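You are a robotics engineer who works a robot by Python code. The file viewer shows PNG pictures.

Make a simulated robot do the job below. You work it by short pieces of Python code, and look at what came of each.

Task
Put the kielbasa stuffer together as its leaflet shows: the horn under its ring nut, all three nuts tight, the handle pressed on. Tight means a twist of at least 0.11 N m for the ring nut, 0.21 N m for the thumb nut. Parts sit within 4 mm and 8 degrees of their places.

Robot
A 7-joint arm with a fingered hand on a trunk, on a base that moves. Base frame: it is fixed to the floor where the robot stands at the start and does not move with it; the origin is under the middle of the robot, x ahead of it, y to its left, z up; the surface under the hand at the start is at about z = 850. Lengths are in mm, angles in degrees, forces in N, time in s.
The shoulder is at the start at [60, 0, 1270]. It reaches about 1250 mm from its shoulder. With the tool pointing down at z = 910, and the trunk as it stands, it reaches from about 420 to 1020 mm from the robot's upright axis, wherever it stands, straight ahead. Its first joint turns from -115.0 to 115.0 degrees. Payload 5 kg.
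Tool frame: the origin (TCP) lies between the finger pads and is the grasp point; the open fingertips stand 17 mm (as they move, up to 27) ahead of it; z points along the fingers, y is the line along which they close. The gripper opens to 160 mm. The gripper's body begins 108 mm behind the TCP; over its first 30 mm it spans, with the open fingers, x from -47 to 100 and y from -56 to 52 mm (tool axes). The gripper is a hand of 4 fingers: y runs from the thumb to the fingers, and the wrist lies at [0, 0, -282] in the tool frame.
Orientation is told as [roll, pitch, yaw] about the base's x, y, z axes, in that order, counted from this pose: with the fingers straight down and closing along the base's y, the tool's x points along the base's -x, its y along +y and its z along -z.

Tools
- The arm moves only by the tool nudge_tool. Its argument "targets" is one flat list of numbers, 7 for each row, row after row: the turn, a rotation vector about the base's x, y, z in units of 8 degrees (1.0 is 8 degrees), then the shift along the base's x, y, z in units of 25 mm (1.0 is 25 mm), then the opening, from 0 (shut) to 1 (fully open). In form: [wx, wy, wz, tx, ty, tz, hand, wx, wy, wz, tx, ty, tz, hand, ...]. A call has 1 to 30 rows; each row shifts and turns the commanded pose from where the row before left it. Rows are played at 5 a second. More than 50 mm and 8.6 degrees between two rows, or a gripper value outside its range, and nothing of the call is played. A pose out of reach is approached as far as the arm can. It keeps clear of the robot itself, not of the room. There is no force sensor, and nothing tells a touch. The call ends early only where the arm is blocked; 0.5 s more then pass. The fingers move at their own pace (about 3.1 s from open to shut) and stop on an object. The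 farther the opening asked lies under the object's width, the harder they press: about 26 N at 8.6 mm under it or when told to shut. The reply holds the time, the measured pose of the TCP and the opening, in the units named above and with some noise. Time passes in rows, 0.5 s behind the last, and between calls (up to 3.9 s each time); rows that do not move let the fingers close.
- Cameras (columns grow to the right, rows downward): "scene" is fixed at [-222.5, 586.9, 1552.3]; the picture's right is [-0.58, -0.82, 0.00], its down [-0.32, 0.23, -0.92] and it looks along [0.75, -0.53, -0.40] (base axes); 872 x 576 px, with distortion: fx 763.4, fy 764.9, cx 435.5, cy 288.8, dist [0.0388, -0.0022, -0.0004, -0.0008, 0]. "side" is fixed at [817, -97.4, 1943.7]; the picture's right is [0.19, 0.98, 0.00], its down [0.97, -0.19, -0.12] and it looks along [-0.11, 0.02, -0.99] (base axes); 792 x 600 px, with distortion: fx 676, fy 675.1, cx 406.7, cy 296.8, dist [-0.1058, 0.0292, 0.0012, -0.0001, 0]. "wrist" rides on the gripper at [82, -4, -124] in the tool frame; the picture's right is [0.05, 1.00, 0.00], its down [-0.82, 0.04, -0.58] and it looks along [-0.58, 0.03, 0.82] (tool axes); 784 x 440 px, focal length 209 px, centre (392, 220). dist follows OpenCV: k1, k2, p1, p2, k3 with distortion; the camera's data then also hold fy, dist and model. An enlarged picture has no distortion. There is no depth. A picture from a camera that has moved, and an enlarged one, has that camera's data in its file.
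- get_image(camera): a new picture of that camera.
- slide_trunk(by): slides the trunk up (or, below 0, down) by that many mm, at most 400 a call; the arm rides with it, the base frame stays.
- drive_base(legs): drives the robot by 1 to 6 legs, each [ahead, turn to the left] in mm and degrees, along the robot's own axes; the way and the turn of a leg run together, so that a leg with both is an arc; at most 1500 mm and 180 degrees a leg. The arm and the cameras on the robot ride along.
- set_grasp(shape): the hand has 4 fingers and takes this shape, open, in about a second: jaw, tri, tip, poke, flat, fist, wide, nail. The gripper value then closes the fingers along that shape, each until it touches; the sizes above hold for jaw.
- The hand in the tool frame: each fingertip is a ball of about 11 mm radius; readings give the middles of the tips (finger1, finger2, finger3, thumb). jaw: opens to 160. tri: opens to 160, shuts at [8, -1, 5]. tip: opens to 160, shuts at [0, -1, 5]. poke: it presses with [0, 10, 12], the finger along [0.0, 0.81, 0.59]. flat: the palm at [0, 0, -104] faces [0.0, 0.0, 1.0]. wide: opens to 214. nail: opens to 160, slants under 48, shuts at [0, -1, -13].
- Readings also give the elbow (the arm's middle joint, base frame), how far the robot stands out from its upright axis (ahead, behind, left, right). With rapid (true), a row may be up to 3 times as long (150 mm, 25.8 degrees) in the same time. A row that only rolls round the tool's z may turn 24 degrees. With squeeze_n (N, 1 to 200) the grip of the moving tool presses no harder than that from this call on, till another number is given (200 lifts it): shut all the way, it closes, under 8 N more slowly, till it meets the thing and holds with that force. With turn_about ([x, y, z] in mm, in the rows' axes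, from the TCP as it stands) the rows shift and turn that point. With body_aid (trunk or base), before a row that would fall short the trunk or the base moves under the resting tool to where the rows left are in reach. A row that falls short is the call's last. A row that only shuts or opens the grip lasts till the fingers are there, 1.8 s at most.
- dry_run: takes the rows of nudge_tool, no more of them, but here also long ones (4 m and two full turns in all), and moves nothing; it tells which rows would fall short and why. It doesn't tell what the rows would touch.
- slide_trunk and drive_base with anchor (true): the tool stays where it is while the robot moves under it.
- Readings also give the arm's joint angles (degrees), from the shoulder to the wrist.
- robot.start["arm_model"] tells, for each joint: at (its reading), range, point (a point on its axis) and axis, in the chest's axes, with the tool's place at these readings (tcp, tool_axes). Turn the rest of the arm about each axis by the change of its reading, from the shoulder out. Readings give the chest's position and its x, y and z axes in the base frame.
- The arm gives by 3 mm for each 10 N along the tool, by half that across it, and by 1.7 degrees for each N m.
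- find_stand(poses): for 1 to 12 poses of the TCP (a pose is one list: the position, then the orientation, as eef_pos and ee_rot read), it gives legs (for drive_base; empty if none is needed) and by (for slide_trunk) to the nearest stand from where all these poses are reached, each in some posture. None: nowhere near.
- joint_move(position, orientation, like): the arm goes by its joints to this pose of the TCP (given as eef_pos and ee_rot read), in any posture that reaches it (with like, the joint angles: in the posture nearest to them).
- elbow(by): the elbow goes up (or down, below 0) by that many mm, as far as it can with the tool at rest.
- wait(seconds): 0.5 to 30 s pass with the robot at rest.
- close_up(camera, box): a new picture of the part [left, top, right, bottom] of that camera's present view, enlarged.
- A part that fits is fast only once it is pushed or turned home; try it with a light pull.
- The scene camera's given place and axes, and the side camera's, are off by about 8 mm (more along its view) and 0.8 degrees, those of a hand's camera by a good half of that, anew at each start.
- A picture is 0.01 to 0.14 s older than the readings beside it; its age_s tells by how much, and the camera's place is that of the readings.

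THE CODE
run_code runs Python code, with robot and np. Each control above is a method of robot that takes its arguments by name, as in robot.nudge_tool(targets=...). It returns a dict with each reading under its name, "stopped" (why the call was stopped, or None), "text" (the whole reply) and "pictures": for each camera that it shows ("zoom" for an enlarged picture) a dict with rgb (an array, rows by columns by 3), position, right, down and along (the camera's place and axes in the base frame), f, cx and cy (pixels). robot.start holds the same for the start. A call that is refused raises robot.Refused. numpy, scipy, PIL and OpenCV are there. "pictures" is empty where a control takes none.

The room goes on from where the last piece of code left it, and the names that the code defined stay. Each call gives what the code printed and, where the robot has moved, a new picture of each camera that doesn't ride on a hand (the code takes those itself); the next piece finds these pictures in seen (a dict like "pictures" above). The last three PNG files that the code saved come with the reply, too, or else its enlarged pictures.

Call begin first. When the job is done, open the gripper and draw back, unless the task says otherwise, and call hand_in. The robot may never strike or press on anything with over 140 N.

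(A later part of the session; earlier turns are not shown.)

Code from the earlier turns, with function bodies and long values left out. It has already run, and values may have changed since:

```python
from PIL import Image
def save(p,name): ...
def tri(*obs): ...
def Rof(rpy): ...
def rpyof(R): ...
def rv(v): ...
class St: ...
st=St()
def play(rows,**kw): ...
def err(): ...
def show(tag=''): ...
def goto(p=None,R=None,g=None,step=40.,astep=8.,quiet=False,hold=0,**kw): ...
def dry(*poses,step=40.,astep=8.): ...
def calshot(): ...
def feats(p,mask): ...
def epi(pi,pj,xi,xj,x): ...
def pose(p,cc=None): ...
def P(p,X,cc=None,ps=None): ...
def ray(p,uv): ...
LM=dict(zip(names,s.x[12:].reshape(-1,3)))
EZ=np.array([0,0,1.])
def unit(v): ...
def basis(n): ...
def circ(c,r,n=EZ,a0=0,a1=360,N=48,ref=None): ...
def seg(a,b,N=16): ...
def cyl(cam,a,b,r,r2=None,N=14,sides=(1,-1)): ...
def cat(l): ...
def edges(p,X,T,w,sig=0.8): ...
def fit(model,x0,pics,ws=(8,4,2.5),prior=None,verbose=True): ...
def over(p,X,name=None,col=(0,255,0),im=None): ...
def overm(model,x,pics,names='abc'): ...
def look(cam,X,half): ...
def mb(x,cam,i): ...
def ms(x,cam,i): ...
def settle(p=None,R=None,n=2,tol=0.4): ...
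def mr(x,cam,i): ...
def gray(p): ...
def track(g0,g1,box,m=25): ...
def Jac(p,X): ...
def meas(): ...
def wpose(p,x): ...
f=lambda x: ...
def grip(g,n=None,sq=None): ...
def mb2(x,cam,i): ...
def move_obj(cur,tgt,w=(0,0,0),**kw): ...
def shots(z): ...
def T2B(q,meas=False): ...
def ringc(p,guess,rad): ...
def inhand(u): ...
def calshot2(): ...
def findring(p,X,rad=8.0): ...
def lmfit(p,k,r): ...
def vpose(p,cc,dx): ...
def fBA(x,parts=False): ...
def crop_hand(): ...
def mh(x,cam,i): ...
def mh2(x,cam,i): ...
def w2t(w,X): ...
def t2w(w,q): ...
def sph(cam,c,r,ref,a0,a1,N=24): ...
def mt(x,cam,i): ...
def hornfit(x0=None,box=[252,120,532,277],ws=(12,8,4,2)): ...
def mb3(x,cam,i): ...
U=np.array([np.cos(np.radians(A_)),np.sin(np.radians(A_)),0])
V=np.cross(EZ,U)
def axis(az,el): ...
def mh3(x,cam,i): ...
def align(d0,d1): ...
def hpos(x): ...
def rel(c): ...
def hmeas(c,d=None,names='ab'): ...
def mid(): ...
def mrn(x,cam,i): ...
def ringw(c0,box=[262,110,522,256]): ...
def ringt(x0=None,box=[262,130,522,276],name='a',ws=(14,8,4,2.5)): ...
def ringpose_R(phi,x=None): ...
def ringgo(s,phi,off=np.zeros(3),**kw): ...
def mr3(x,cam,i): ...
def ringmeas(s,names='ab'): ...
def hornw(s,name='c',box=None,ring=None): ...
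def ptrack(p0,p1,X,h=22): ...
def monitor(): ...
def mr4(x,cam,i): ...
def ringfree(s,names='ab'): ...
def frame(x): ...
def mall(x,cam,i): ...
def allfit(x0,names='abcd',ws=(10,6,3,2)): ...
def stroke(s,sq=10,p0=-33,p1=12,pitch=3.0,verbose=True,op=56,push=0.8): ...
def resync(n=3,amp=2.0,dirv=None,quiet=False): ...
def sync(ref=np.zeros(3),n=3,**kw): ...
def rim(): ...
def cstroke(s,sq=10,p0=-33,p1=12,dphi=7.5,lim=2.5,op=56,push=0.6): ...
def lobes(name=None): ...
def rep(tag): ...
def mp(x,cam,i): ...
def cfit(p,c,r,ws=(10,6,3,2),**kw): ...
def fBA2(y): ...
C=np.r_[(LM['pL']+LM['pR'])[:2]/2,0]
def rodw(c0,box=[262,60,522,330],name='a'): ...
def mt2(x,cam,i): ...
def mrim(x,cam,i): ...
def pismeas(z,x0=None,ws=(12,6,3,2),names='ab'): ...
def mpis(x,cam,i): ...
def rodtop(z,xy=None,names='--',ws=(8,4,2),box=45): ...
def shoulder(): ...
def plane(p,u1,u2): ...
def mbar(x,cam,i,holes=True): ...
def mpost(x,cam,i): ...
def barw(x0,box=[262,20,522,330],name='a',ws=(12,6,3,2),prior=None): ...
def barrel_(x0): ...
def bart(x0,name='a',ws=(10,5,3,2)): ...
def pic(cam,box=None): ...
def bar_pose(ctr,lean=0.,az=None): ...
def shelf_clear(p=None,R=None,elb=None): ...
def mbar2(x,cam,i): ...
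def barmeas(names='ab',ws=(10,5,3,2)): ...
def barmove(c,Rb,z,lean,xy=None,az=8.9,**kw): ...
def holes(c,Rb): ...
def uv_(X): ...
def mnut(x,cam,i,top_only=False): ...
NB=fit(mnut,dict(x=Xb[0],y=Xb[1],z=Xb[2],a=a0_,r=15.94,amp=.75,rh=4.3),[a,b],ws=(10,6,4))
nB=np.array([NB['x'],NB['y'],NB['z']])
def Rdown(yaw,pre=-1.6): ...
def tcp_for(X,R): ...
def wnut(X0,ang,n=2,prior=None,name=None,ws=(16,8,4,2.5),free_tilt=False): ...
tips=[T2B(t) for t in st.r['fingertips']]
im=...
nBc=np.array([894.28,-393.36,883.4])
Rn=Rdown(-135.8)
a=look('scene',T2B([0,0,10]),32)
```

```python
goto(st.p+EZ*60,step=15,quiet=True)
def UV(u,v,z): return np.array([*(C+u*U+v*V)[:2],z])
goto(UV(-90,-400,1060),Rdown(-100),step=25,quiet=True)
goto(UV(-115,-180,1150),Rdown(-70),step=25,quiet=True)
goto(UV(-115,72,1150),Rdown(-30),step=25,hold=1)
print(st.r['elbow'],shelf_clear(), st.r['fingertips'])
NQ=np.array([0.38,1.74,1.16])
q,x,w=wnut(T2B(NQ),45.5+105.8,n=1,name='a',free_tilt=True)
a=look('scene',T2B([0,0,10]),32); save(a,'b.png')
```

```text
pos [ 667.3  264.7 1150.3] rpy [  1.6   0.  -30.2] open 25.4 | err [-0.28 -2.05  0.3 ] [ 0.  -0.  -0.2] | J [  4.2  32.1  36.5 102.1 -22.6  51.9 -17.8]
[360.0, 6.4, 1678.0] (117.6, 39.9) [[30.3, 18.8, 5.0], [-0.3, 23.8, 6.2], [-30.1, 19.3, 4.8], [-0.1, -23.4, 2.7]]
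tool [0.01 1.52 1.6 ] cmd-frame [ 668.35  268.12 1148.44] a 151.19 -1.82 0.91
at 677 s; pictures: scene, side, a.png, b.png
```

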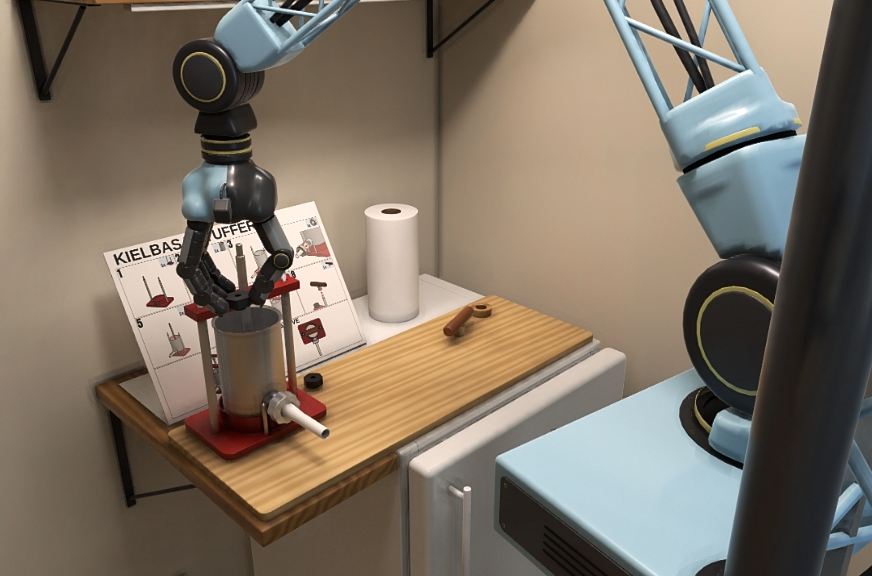

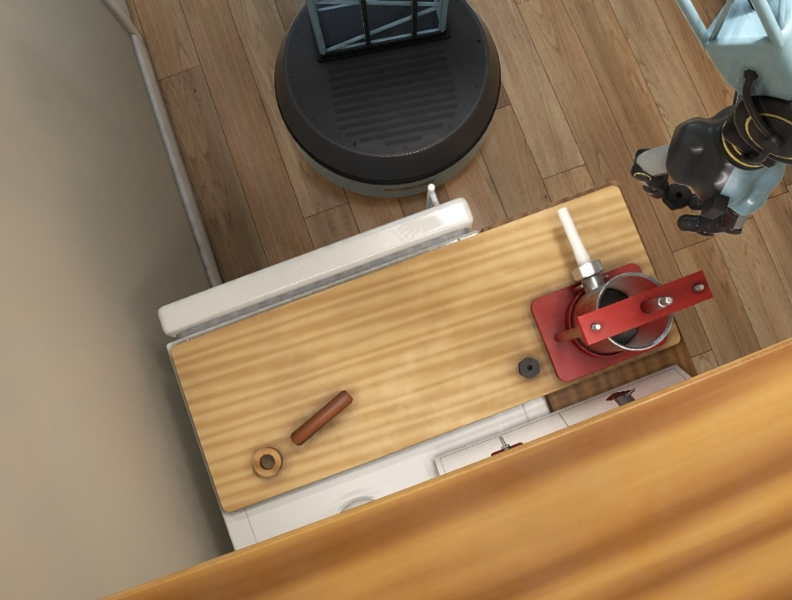

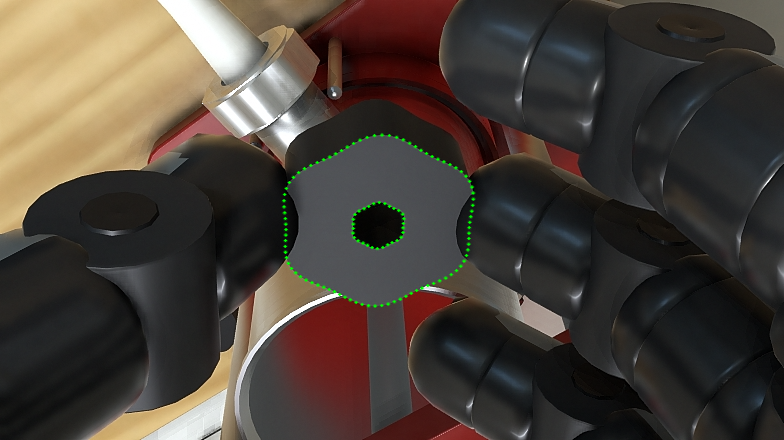

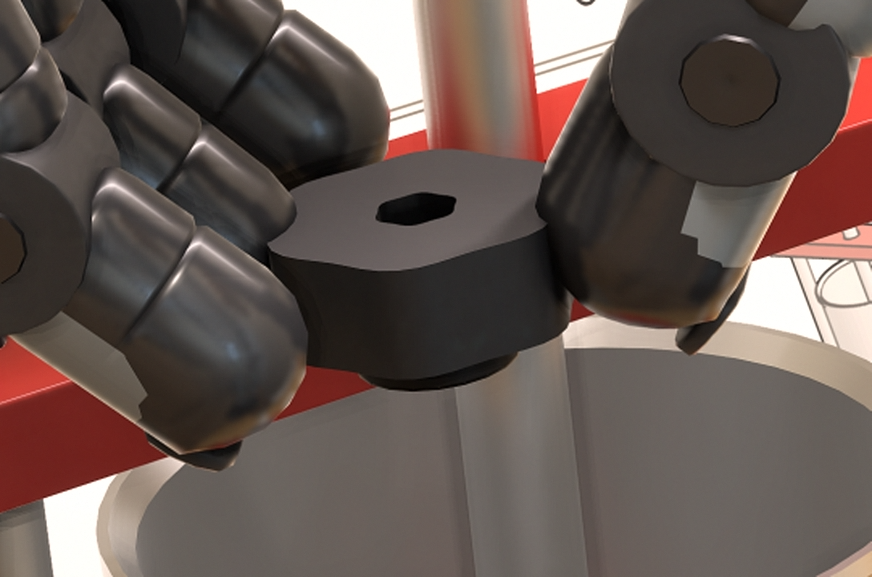

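```python
def mnut2(x,cam,i):
    c=np.array([x['x'],x['y'],x['z']]); Rb=rv([x.get('tx',0),x.get('ty',0),0]); th=np.radians(np.arange(0,360,3.)); ph=th+np.radians(x['a'])
    e=np.c_[np.cos(ph),np.sin(ph),0*ph]; t=np.c_[-np.sin(ph),np.cos(ph),0*ph]
    def outline(r0,amp,dz):
        r=r0+amp*np.cos(6*th); dr=-6*amp*np.sin(6*th)
        X=c+(e*r[:,None]-EZ*dz)@Rb.T; T=(t*r[:,None]+e*dr[:,None])@Rb.T; return X,(T/np.linalg.norm(T,axis=1)[:,None])
    X,T=outline(15.94,.75,0); k=MASK(np.degrees(ph0:=th+np.radians(A0))); l=[(X[k],T[k])]
    X,T=outline(4.31,.2,0); l.append((X[::4],T[::4]))
    if 'T' in x and i==0:
        da=(np.degrees(ph0)-CAMAZ+180)%360-180
        X,T=outline(15.94,.75,x['T']); k2=(da>BOT[0])&(da<BOT[1]); l.append((X[k2],T[k2]))
        X,T=outline(x['rc'],0,x['H']); k2=(np.abs(da)<55); l.append((X[k2],T[k2]))
    return cat(l)
def nutmeas(Xg,ang,pics,yaw=None,bot=(-35,70),ws=(12,6,3),names='ab',prior=None,x0=None):
    global A0,MASK,CAMAZ,BOT
    A0=ang; BOT=bot; d=pose(pics[0])[0]-Xg; CAMAZ=np.degrees(np.arctan2(d[1],d[0]))
    MASK=(lambda p: np.ones(len(p),bool)) if yaw is None else (lambda p: np.abs((p-yaw)%180-90)>24)
    xx=dict(x=Xg[0],y=Xg[1],z=Xg[2],a=ang,tx=0,ty=0); xx.update(x0 or {})
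    if pics[0]['cam']=='scene': xx.update(T=12.92,H=17,rc=9.5)
    pr=dict(T=.05,H=.5,rc=.5); pr.update(prior or {})
    x=fit(mnut2,xx,pics,ws=ws,prior=pr); overm(mnut2,x,pics,names); return x
b=look('side',T2B([0,0,3]),32)
Xg,res=tri((a,(416,209)),(w,(378,226))); print(Xg,res,T2B(NQ))
xw=nutmeas(t2w(w,[0,1.5,1.6]),151.2,[w],yaw=-30,names='-',ws=(6,3,2))
tl=rv([0,0,0]); d=unit(np.r_[(pose(a)[0]-Xg)[:2],0])
xs=nutmeas(Xg,151.2,[a],yaw=-30,names='a',x0=dict(tx=-3.5,ty=2),prior=dict(x=.3,y=.3,z=.3),ws=(14,8,4,3))
save(b,'b.png')
```

```text
[ 668.36  266.78 1148.82] [0.8, 0.8] [ 668.13  268.48 1148.89]
{'x': 668.0, 'y': 266.09, 'z': 1148.88, 'a': 151.29, 'tx': -1.66, 'ty': 0.96} med res 0.03 n 124
{'x': 668.41, 'y': 267.63, 'z': 1148.91, 'a': 151.67, 'tx': -1.83, 'ty': 1.34, 'T': 14.46, 'H': 17.9, 'rc': 8.83} med res 0.24 n 184
at 677 s; pictures: a.png, b.png
```

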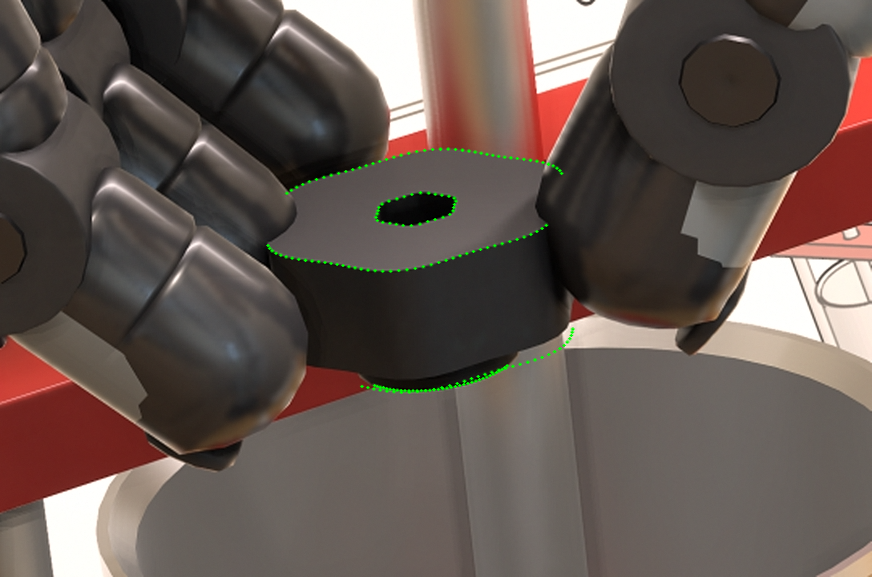

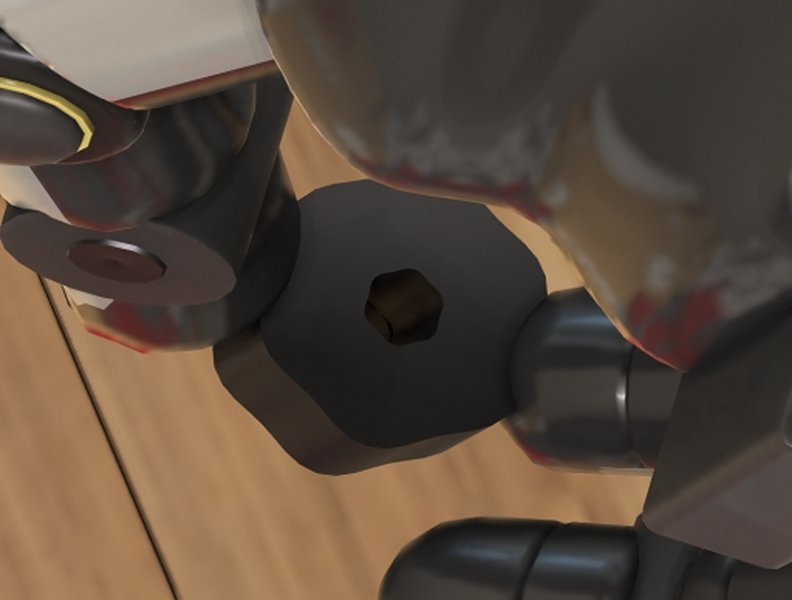

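```python
NQ=np.array([0.0,1.5,1.6])
move_obj(T2B(NQ),T2B(NQ),(1.75,-1.15,0),quiet=True)
pL=np.array(LM['pL']); pR=np.array(LM['pR'])
move_obj(T2B(NQ),pL+EZ*(17+16)-U*30,step=20,quiet=True)
move_obj(T2B(NQ),pL+EZ*(17+9),step=10,quiet=True)
sync()
move_obj(T2B(NQ),pL+EZ*(17+7),step=10,hold=2)
print(shelf_clear())
a=look('scene',pL+EZ*8,32); b=look('side',pL+EZ*8,32); w=look('wrist',pL+EZ*12,40)
save(a,'a.png');save(b,'b.png');save(w,'c.png')
```

```text
free-air error (U,V,z) [-0.37 -1.08  2.02] rot [-0.15  0.02 -0.2 ]
 pos [ 780.2  283.5 1134.9] rpy [  3.5  -0.2 -30.2] open 25.4 | err [-0.26  0.37  0.98] [-0.06  0.03 -0.  ] | J [  1.5  43.5  34.7  84.4 -25.5  57.  -21.2]
(51.6, 37.1)
(x, cam, i)
at 684 s; pictures: scene, side, a.png, b.png, c.png
```

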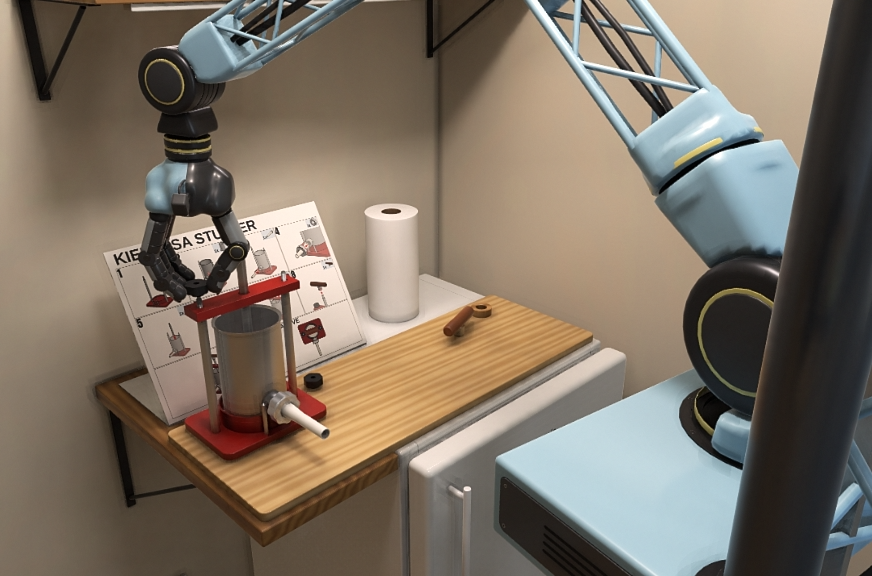

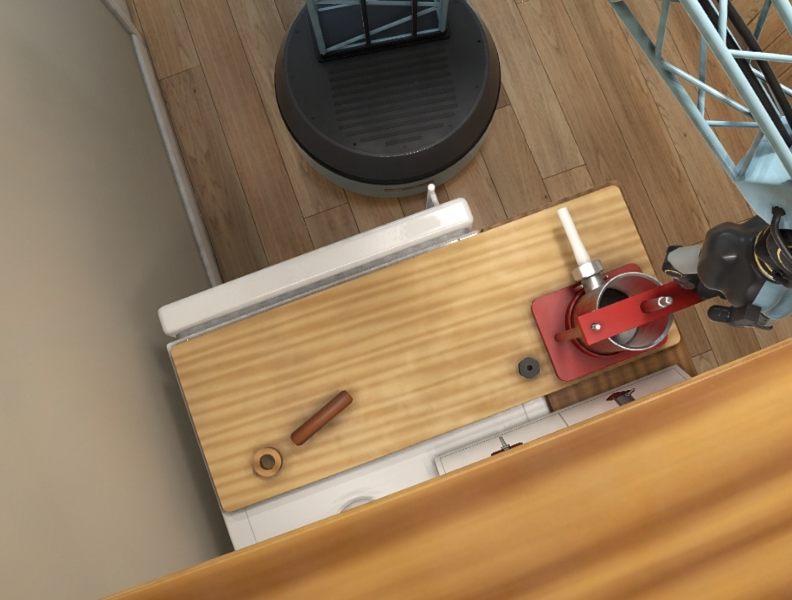

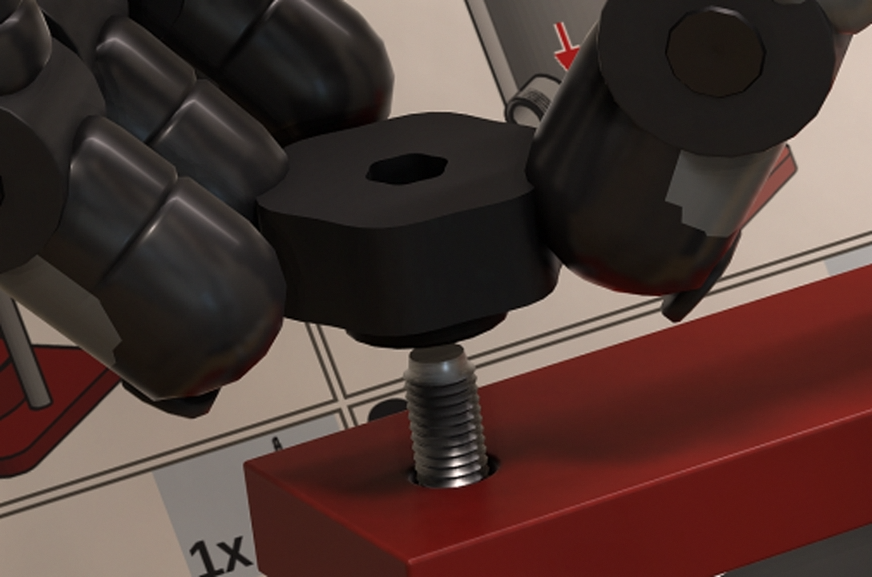

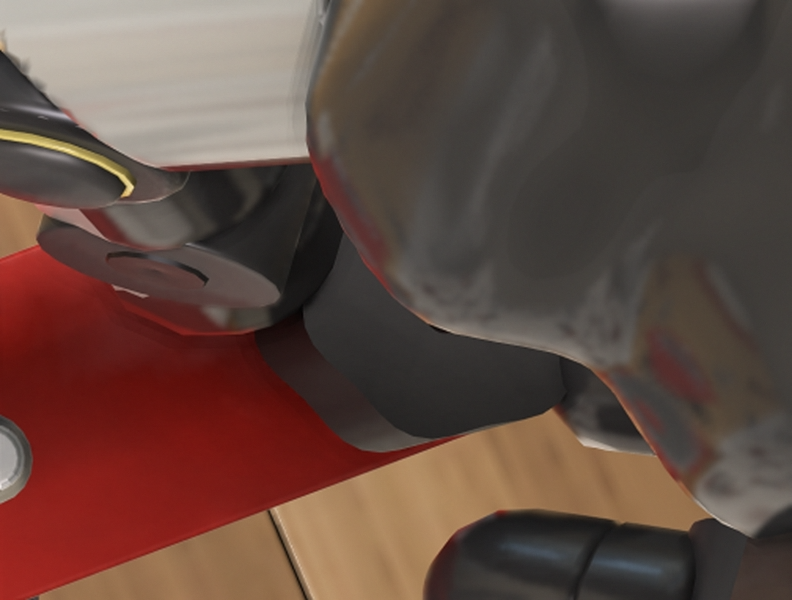

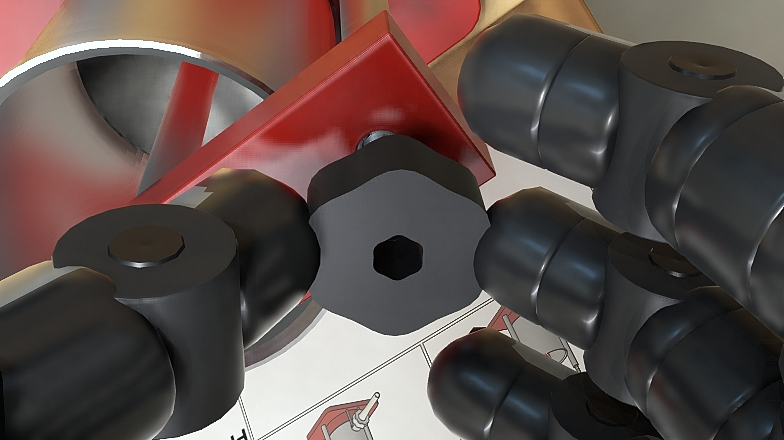

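```python
def mnut3(x,cam,i):
    c=np.array([x['x'],x['y'],x['z']]); Rb=rv([x.get('tx',0),x.get('ty',0),0]); th=np.radians(np.arange(0,360,3.)); ph=th+np.radians(x['a'])
    e=np.c_[np.cos(ph),np.sin(ph),0*ph]; t=np.c_[-np.sin(ph),np.cos(ph),0*ph]; az=np.degrees(th)+A0
    def outline(r0,amp,dz):
        r=r0+amp*np.cos(6*th); dr=-6*amp*np.sin(6*th)
        X=c+(e*r[:,None]-EZ*dz)@Rb.T; T=(t*r[:,None]+e*dr[:,None])@Rb.T; return X,(T/np.linalg.norm(T,axis=1)[:,None])
    l=[]
    for kind,a0,a1 in SPEC[i]:
        k=((az-a0)%360)<=(a1-a0)
        X,T={'top':lambda:outline(15.94,.75,0),'hole':lambda:outline(4.31,.2,0),'bot':lambda:outline(15.94,.75,12.92),'col':lambda:outline(x.get('rc',9),0,x.get('H',17))}[kind]()
        s=3 if kind=='hole' else 1
        l.append((X[k][::s],T[k][::s]))
    return cat(l)
A0=151.4
SPEC=[[('top',90,210),('top',-90,30),('hole',0,360),('bot',130,220),('col',110,215)],[('top',-80,30),('bot',-85,-25)]]
Xg=T2B(NQ)
x=fit(mnut3,dict(x=Xg[0],y=Xg[1],z=Xg[2],a=A0,tx=0,ty=0,rc=9,H=17),[a,b],ws=(12,6,3),prior=dict(rc=1,H=1))
xs=x
def mstud(x,cam,i):
    c=np.array([x['x'],x['y'],0]); l=[cyl(cam,c+EZ*1096,c+EZ*1105,x['r'],N=16),circ(c+EZ*x['z'],x['rt'],N=24)]
    return cat(l)
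xst=fit(mstud,dict(x=pL[0],y=pL[1],z=pL[2],r=4,rt=2.9),[a],ws=(8,4,3),prior=dict(x=.3,y=1))
for i,(p_,nm) in enumerate(((a,'a.png'),(b,'b.png'))):
    im=over(p_,mnut3(x,pose(p_)[0],i)[0]); over(p_,mstud(xst,pose(p_)[0],i)[0],nm,im=im,col=(0,255,255))
print('pL',pL,'cmd nut',Xg)
SPEC=[[('top',90,210),('top',-90,30),('hole',0,360)]]
Xw=t2w(w,NQ)
xw=fit(mnut3,dict(x=Xw[0],y=Xw[1],z=Xw[2],a=A0,tx=0,ty=0),[w],ws=(8,4,2)); print(w2t(w,[xw['x'],xw['y'],xw['z']]))
im=over(w,mnut3(xw,pose(w)[0],0)[0]); 
sh=np.array([xw['x']-xs['x'],xw['y']-xs['y'],xw['z']-xs['z']])
cb=np.r_[pL[:2],1094.65]+sh
X=np.vstack([circ(cb,5.2)[0],seg(cb+16*V-18.7*U,cb+16*V+18.7*U,20)[0],seg(cb+16*V-18.7*U,cb-40*V-18.7*U,20)[0]])
over(w,X,'c.png',im=im,col=(0,255,255))
```

```text
{'x': 783.12, 'y': 284.83, 'z': 1130.67, 'a': 151.67, 'tx': -0.13, 'ty': 0.22, 'rc': 12.38, 'H': 14.66} med res 0.29 n 239
{'x': 781.27, 'y': 284.82, 'z': 1108.95, 'r': 3.88, 'rt': 2.87} med res 0.27 n 61
pL [ 781.27  284.51 1108.41] cmd nut [ 781.27  284.51 1132.41]
{'x': 780.86, 'y': 284.97, 'z': 1133.63, 'a': 151.48, 'tx': -0.1, 'ty': 0.19} med res 0.02 n 126
[0.17 1.52 1.36]
at 684 s; pictures: a.png, b.png, c.png
```

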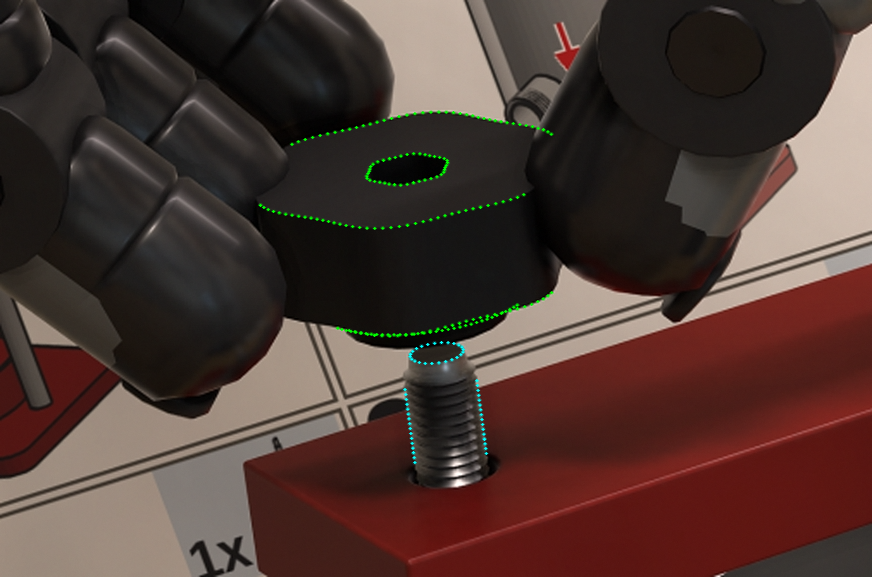

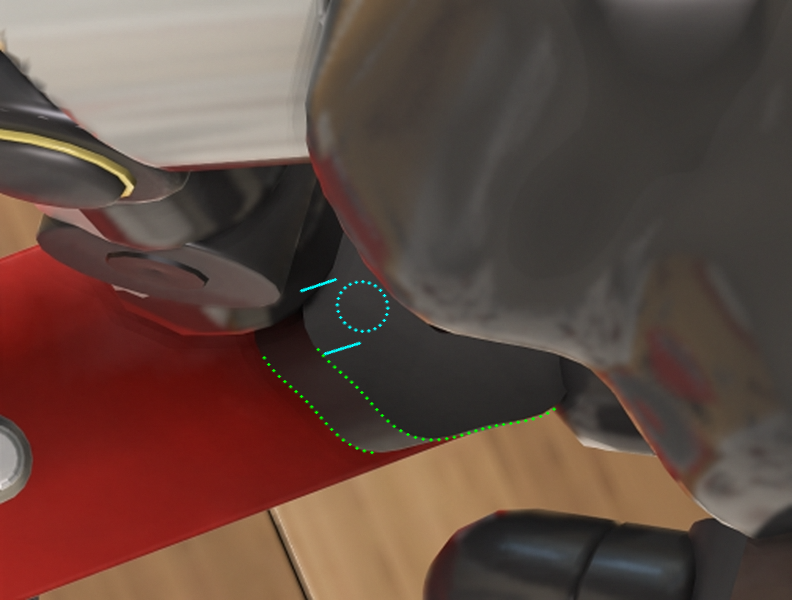

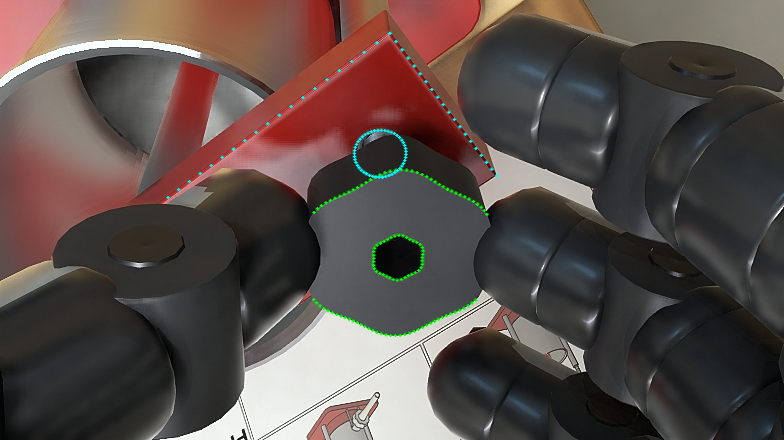

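```python
goto(st.p+np.array([-1.85,-0.15,-3.5]),step=3,hold=2)
def nut_fixed(Xg,ang,specs,names='ab',ws=(10,5,3),prior=None,half=32):
    global A0,SPEC
    A0=ang; SPEC=specs
    pics=[look(c,np.r_[Xg[:2],1113],half) for c in ('scene','side')[:len(specs)]]
    x=fit(mnut3,dict(x=Xg[0],y=Xg[1],z=Xg[2],a=ang,tx=0,ty=0),pics,ws=ws,prior=prior); overm(mnut3,x,pics,names); return x,pics
SP2=[[('top',90,210),('top',-90,30),('hole',0,360),('bot',130,220)],[('top',-80,30),('bot',-85,-25)]]
x,(a,b)=nut_fixed(np.array([781.27,284.7,1127.2]),151.5,SP2)
w=look('wrist',pL+EZ*12,40); save(w,'c.png')
```

```text
pos [ 778.6  284.  1131. ] rpy [  3.5  -0.2 -30.2] open 25.4 | err [-0.01  1.02  0.58] [-0.06  0.03 -0.  ] | J [  1.5  43.5  34.6  85.  -25.5  56.5 -21. ]
{'x': 780.68, 'y': 285.11, 'z': 1127.06, 'a': 151.85, 'tx': -0.03, 'ty': 0.16} med res 0.24 n 209
at 685 s; pictures: scene, side, a.png, b.png, c.png
```

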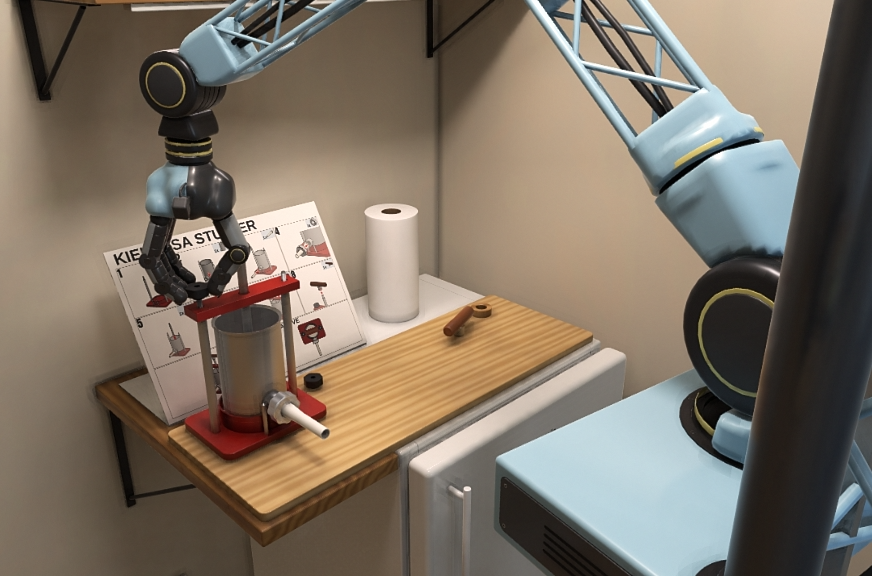

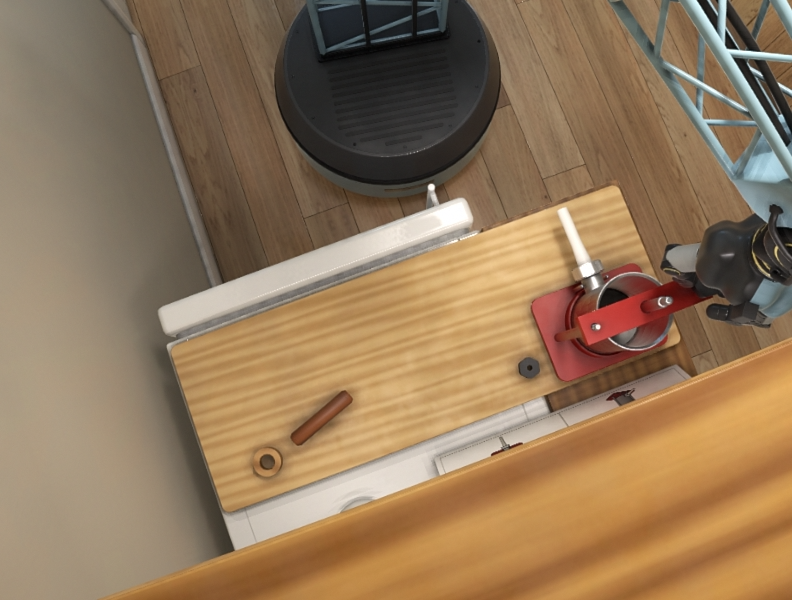

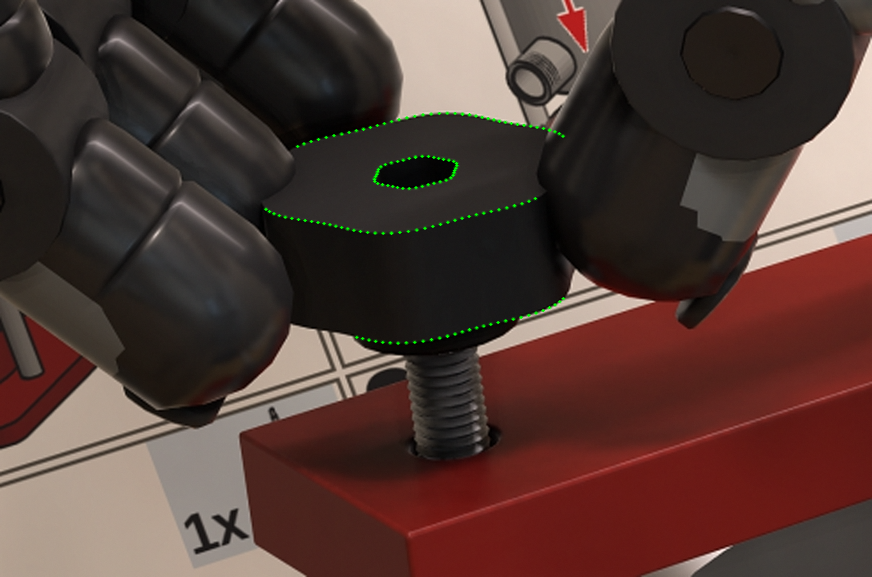

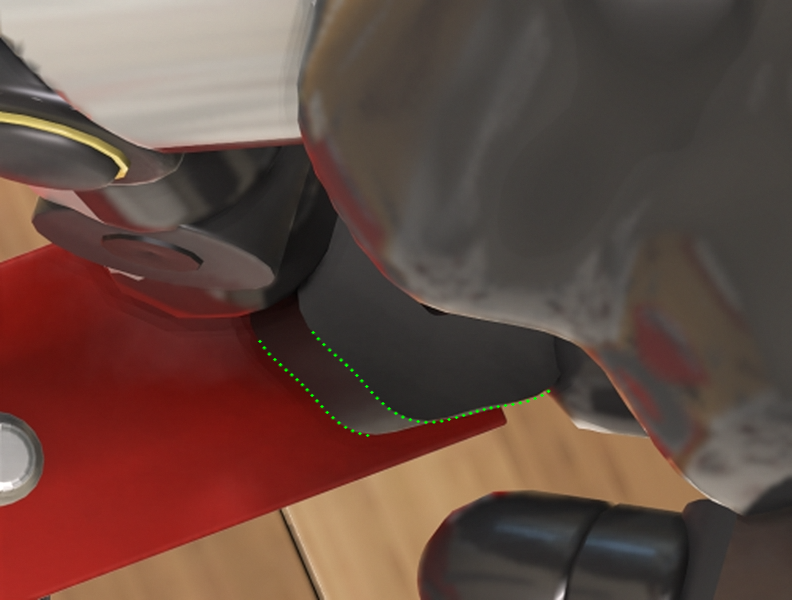

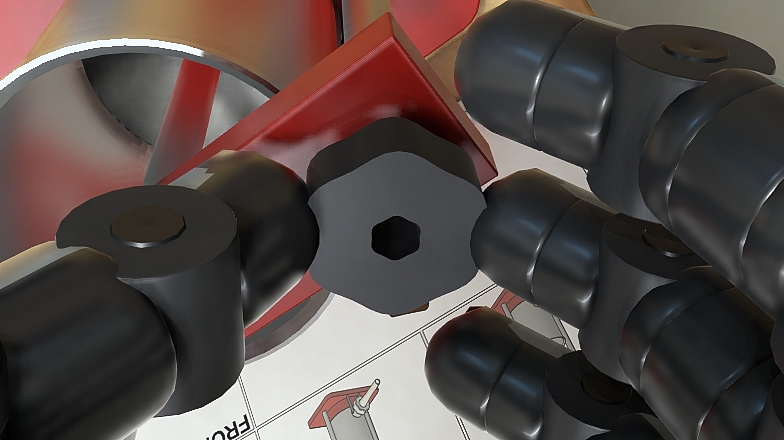

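```python
goto(st.p+np.array([0.5,-0.4,0]),step=3,hold=1,quiet=True)
zc=1127.06
for k in range(4):
    goto(st.p-EZ*1.5,step=3,hold=2,quiet=True); zc-=1.5
    x,(a,b)=nut_fixed(np.array([781.2,284.7,x['z']-1.2]),151.7,SP2)
    print('  expected z',round(zc,2),err(),st.r['opening'])
    if x['z']-zc>1.0: break
w=look('wrist',pL+EZ*12,40); save(w,'c.png')
```

```text
{'x': 780.38, 'y': 284.42, 'z': 1125.83, 'a': 151.84, 'tx': -0.3, 'ty': -0.67} med res 0.23 n 209
  expected z 1125.56 (array([-0.71,  0.62, -0.92]), array([ 0.06, -0.15,  0.  ])) 25.4
{'x': 780.52, 'y': 284.65, 'z': 1125.02, 'a': 151.73, 'tx': -0.92, 'ty': -2.13} med res 0.25 n 210
  expected z 1124.06 (array([-1.11, -0.08,  0.88]), array([ 0.06, -0.15,  0.  ])) 25.4
{'x': 780.83, 'y': 284.83, 'z': 1122.49, 'a': 151.73, 'tx': -0.74, 'ty': -1.74} med res 0.22 n 211
  expected z 1122.56 (array([-0.41,  0.92, -0.52]), array([ 0.06, -0.15,  0.  ])) 25.4
{'x': 780.48, 'y': 284.58, 'z': 1121.25, 'a': 151.51, 'tx': -1.65, 'ty': -3.66} med res 0.24 n 211
  expected z 1121.06 (array([ 0.59,  1.52, -0.02]), array([ 0.06, -0.15,  0.  ])) 25.4
at 689 s; pictures: scene, side, a.png, b.png, c.png
```

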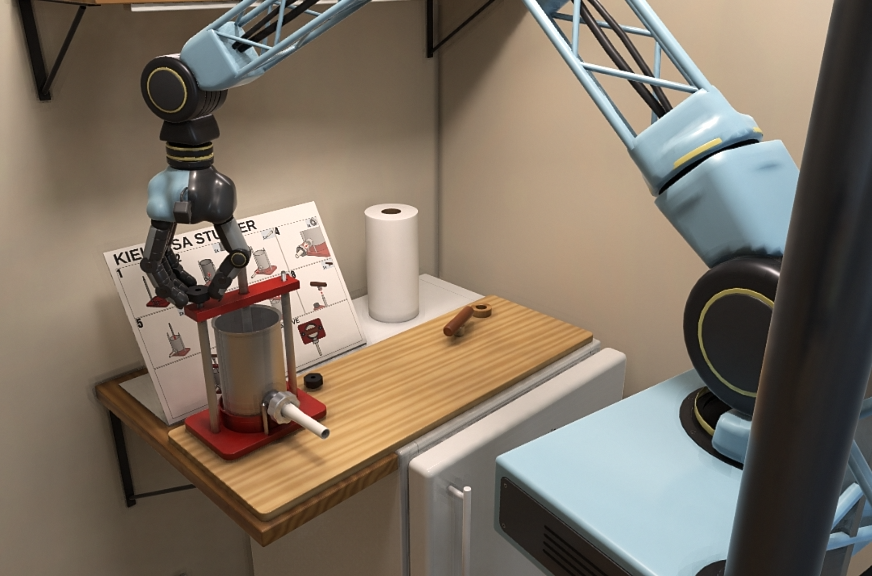

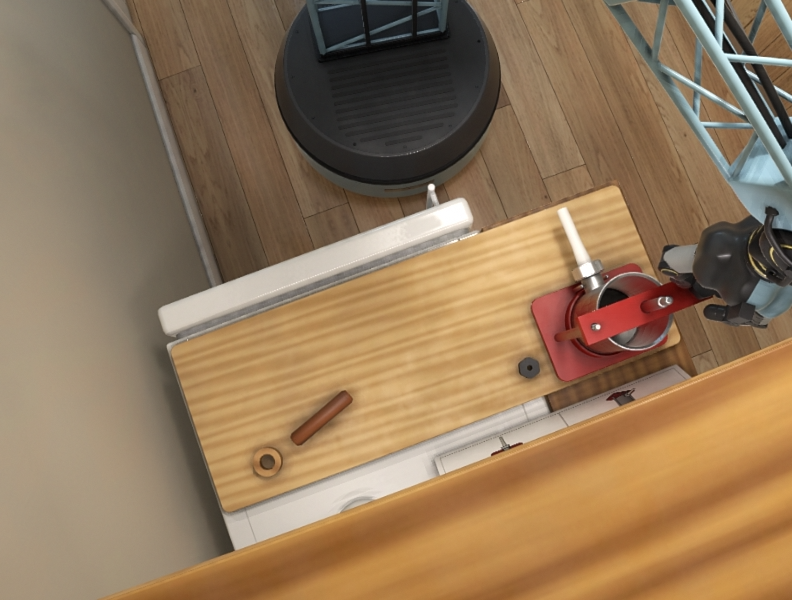

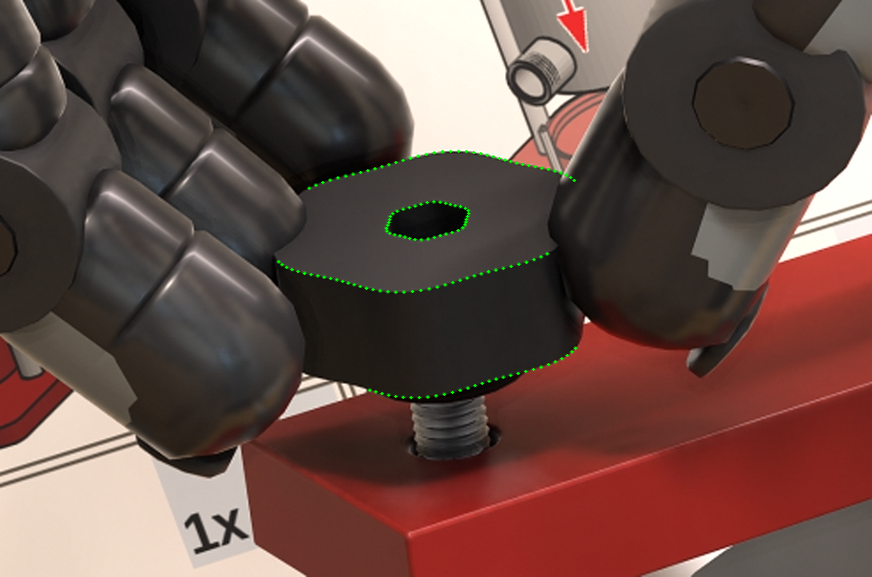

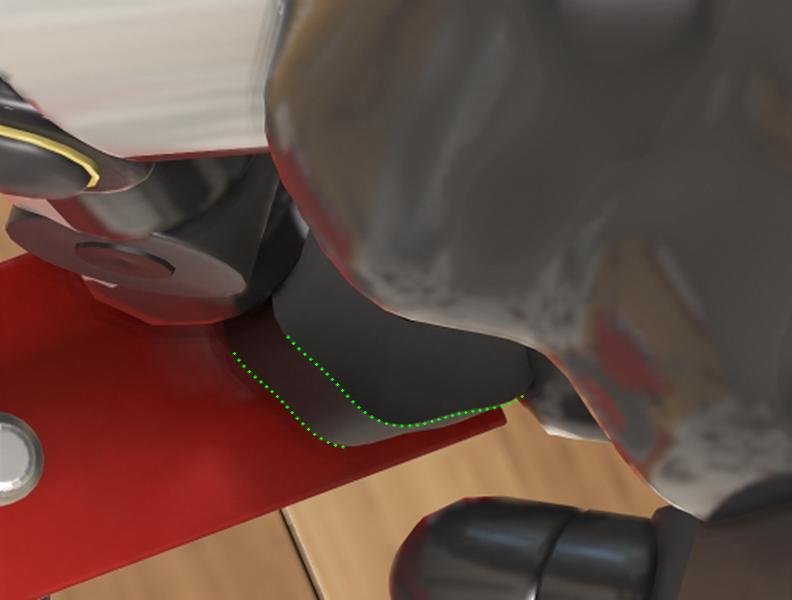

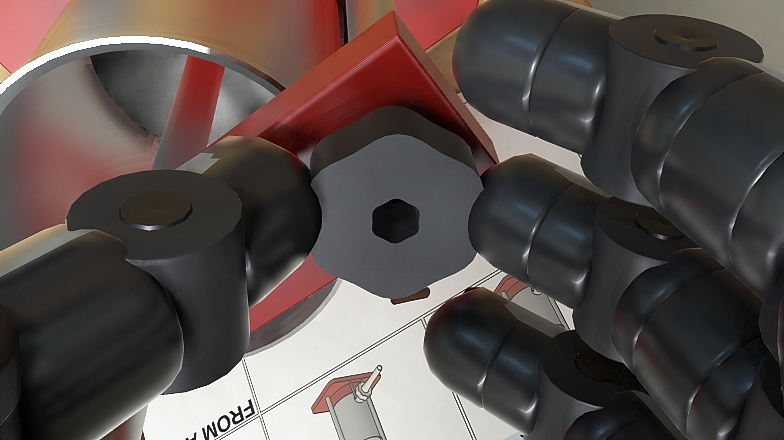

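```python
goto(st.p+np.array([0.9,-0.4,0]),step=3,hold=2,quiet=True)
x,(a,b)=nut_fixed(np.array([781.2,284.4,x['z']]),151.7,SP2)
for k in range(3):
    goto(st.p-EZ*1.2,step=3,hold=2,quiet=True); zc-=1.2
    x,(a,b)=nut_fixed(np.array([781.2,284.4,x['z']-0.7]),151.7,SP2)
    print('  expected z',round(zc,2),err(),st.r['opening'])
    if x['z']-zc>1.0: break
w=look('wrist',pL+EZ*12,40); save(w,'c.png')
```

```text
{'x': 781.18, 'y': 284.65, 'z': 1120.71, 'a': 151.82, 'tx': -0.32, 'ty': -0.77} med res 0.24 n 211
{'x': 781.39, 'y': 284.82, 'z': 1120.38, 'a': 151.78, 'tx': -0.07, 'ty': -0.19} med res 0.22 n 211
  expected z 1119.86 (array([-1.31,  1.02,  0.18]), array([ 0.06, -0.15,  0.  ])) 25.4
{'x': 781.53, 'y': 284.97, 'z': 1119.14, 'a': 151.8, 'tx': -0.28, 'ty': -0.66} med res 0.21 n 210
  expected z 1118.66 (array([-0.11,  2.02,  1.18]), array([ 0.06, -0.15,  0.  ])) 25.4
{'x': 781.97, 'y': 284.62, 'z': 1117.58, 'a': 151.86, 'tx': 0.09, 'ty': 0.23} med res 0.23 n 211
  expected z 1117.46 (array([ 0.89,  1.12, -1.22]), array([ 0.06, -0.15,  0.  ])) 25.4
at 691 s; pictures: scene, side, a.png, b.png, c.png
```

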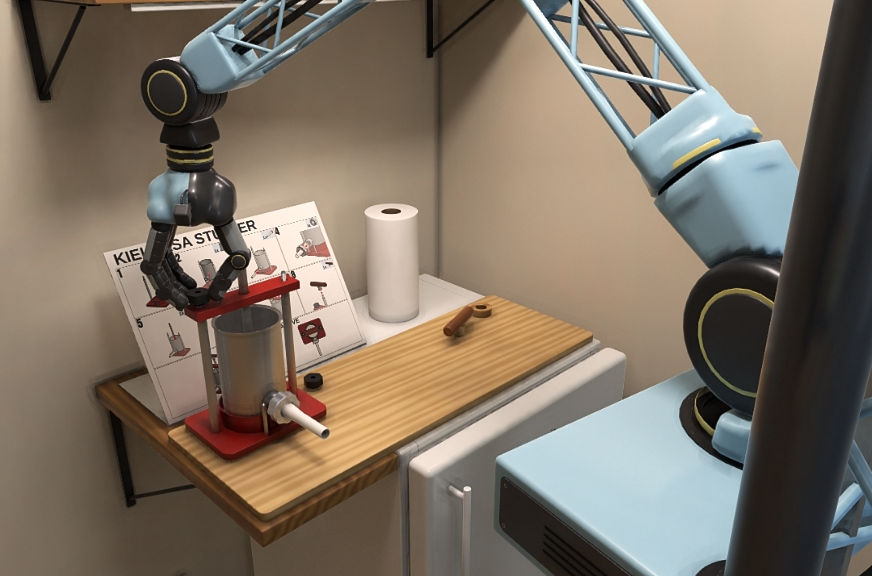

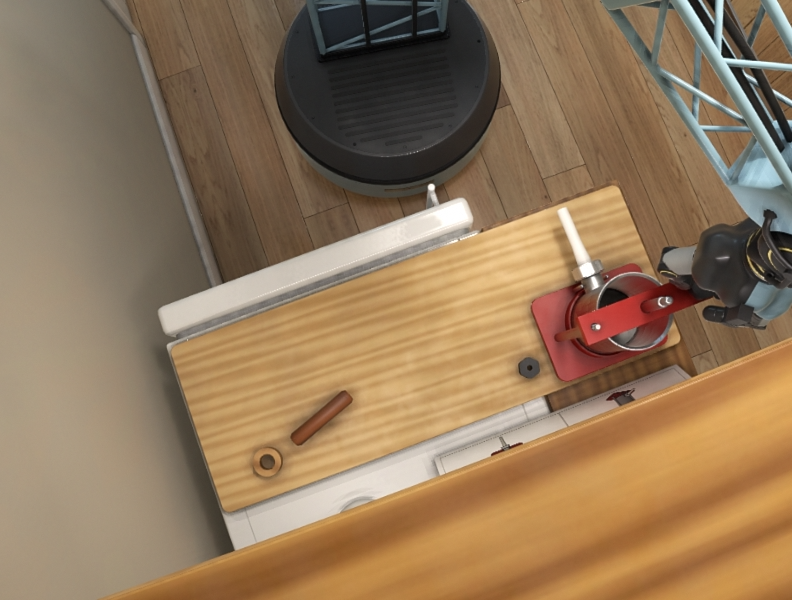

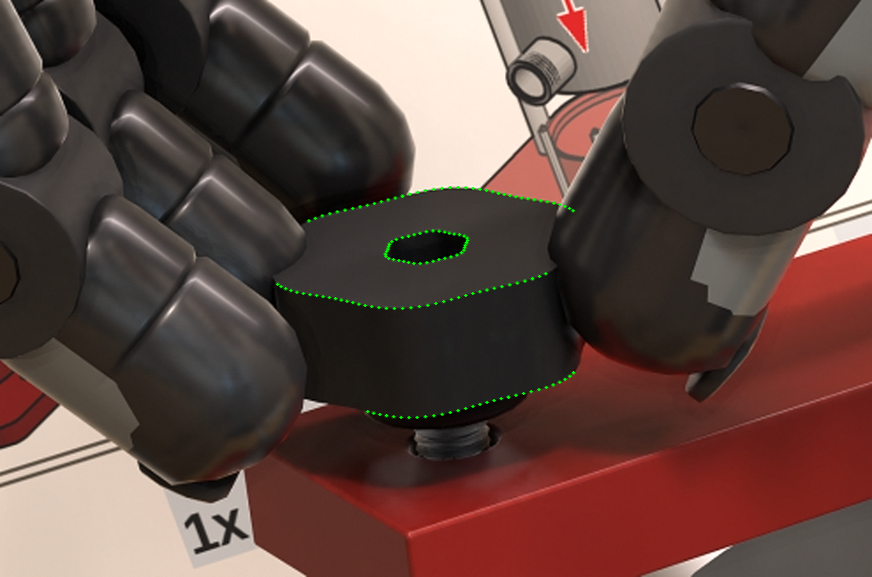

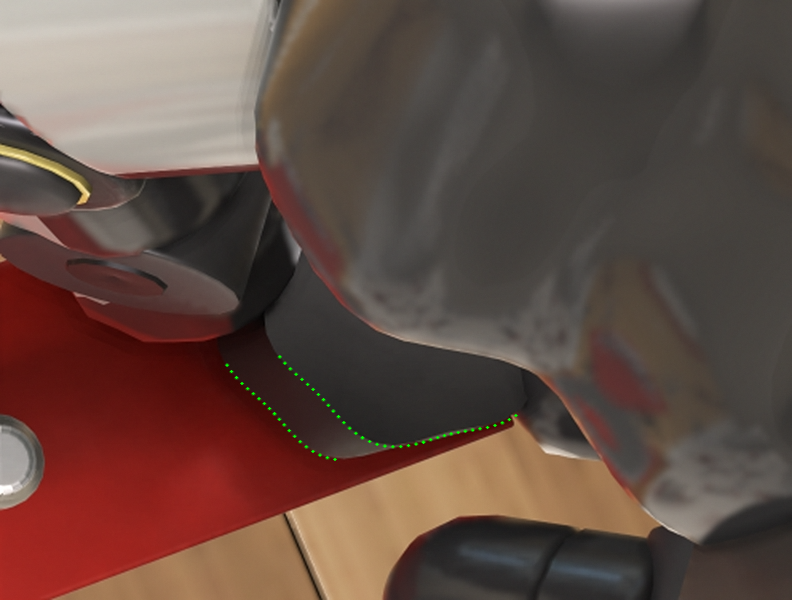

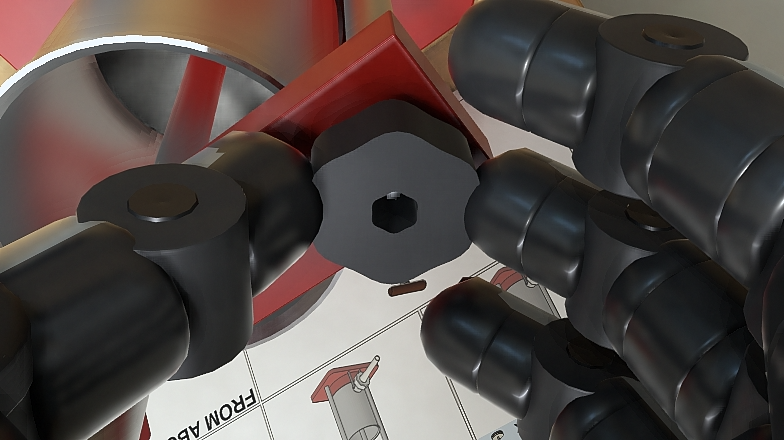

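```python
goto(st.p+np.array([-0.3,0,0]),step=3,hold=0,quiet=True)
for k in range(4):
    goto(st.p-EZ*1.1,step=3,hold=2,quiet=True); zc-=1.1
    x,(a,b)=nut_fixed(np.array([781.5,284.6,x['z']-0.6]),151.7,SP2)
    print('  expected z',round(zc,2),err(),st.r['opening'])
    if x['z']-zc>1.2: break
w=look('wrist',pL+EZ*12,40); save(w,'c.png'); print(st.r['fingertips'])
```

```text
{'x': 781.9, 'y': 284.63, 'z': 1117.6, 'a': 151.84, 'tx': 0.08, 'ty': 0.21} med res 0.22 n 211
  expected z 1116.36 (array([ 0.99,  0.92, -0.62]), array([ 0.06, -0.15,  0.  ])) 25.1
[[30.3, 18.8, 5.0], [-0.4, 25.0, 5.5], [-30.1, 19.3, 4.8], [-0.1, -23.4, 2.7]]
at 692 s; pictures: scene, side, a.png, b.png, c.png
```

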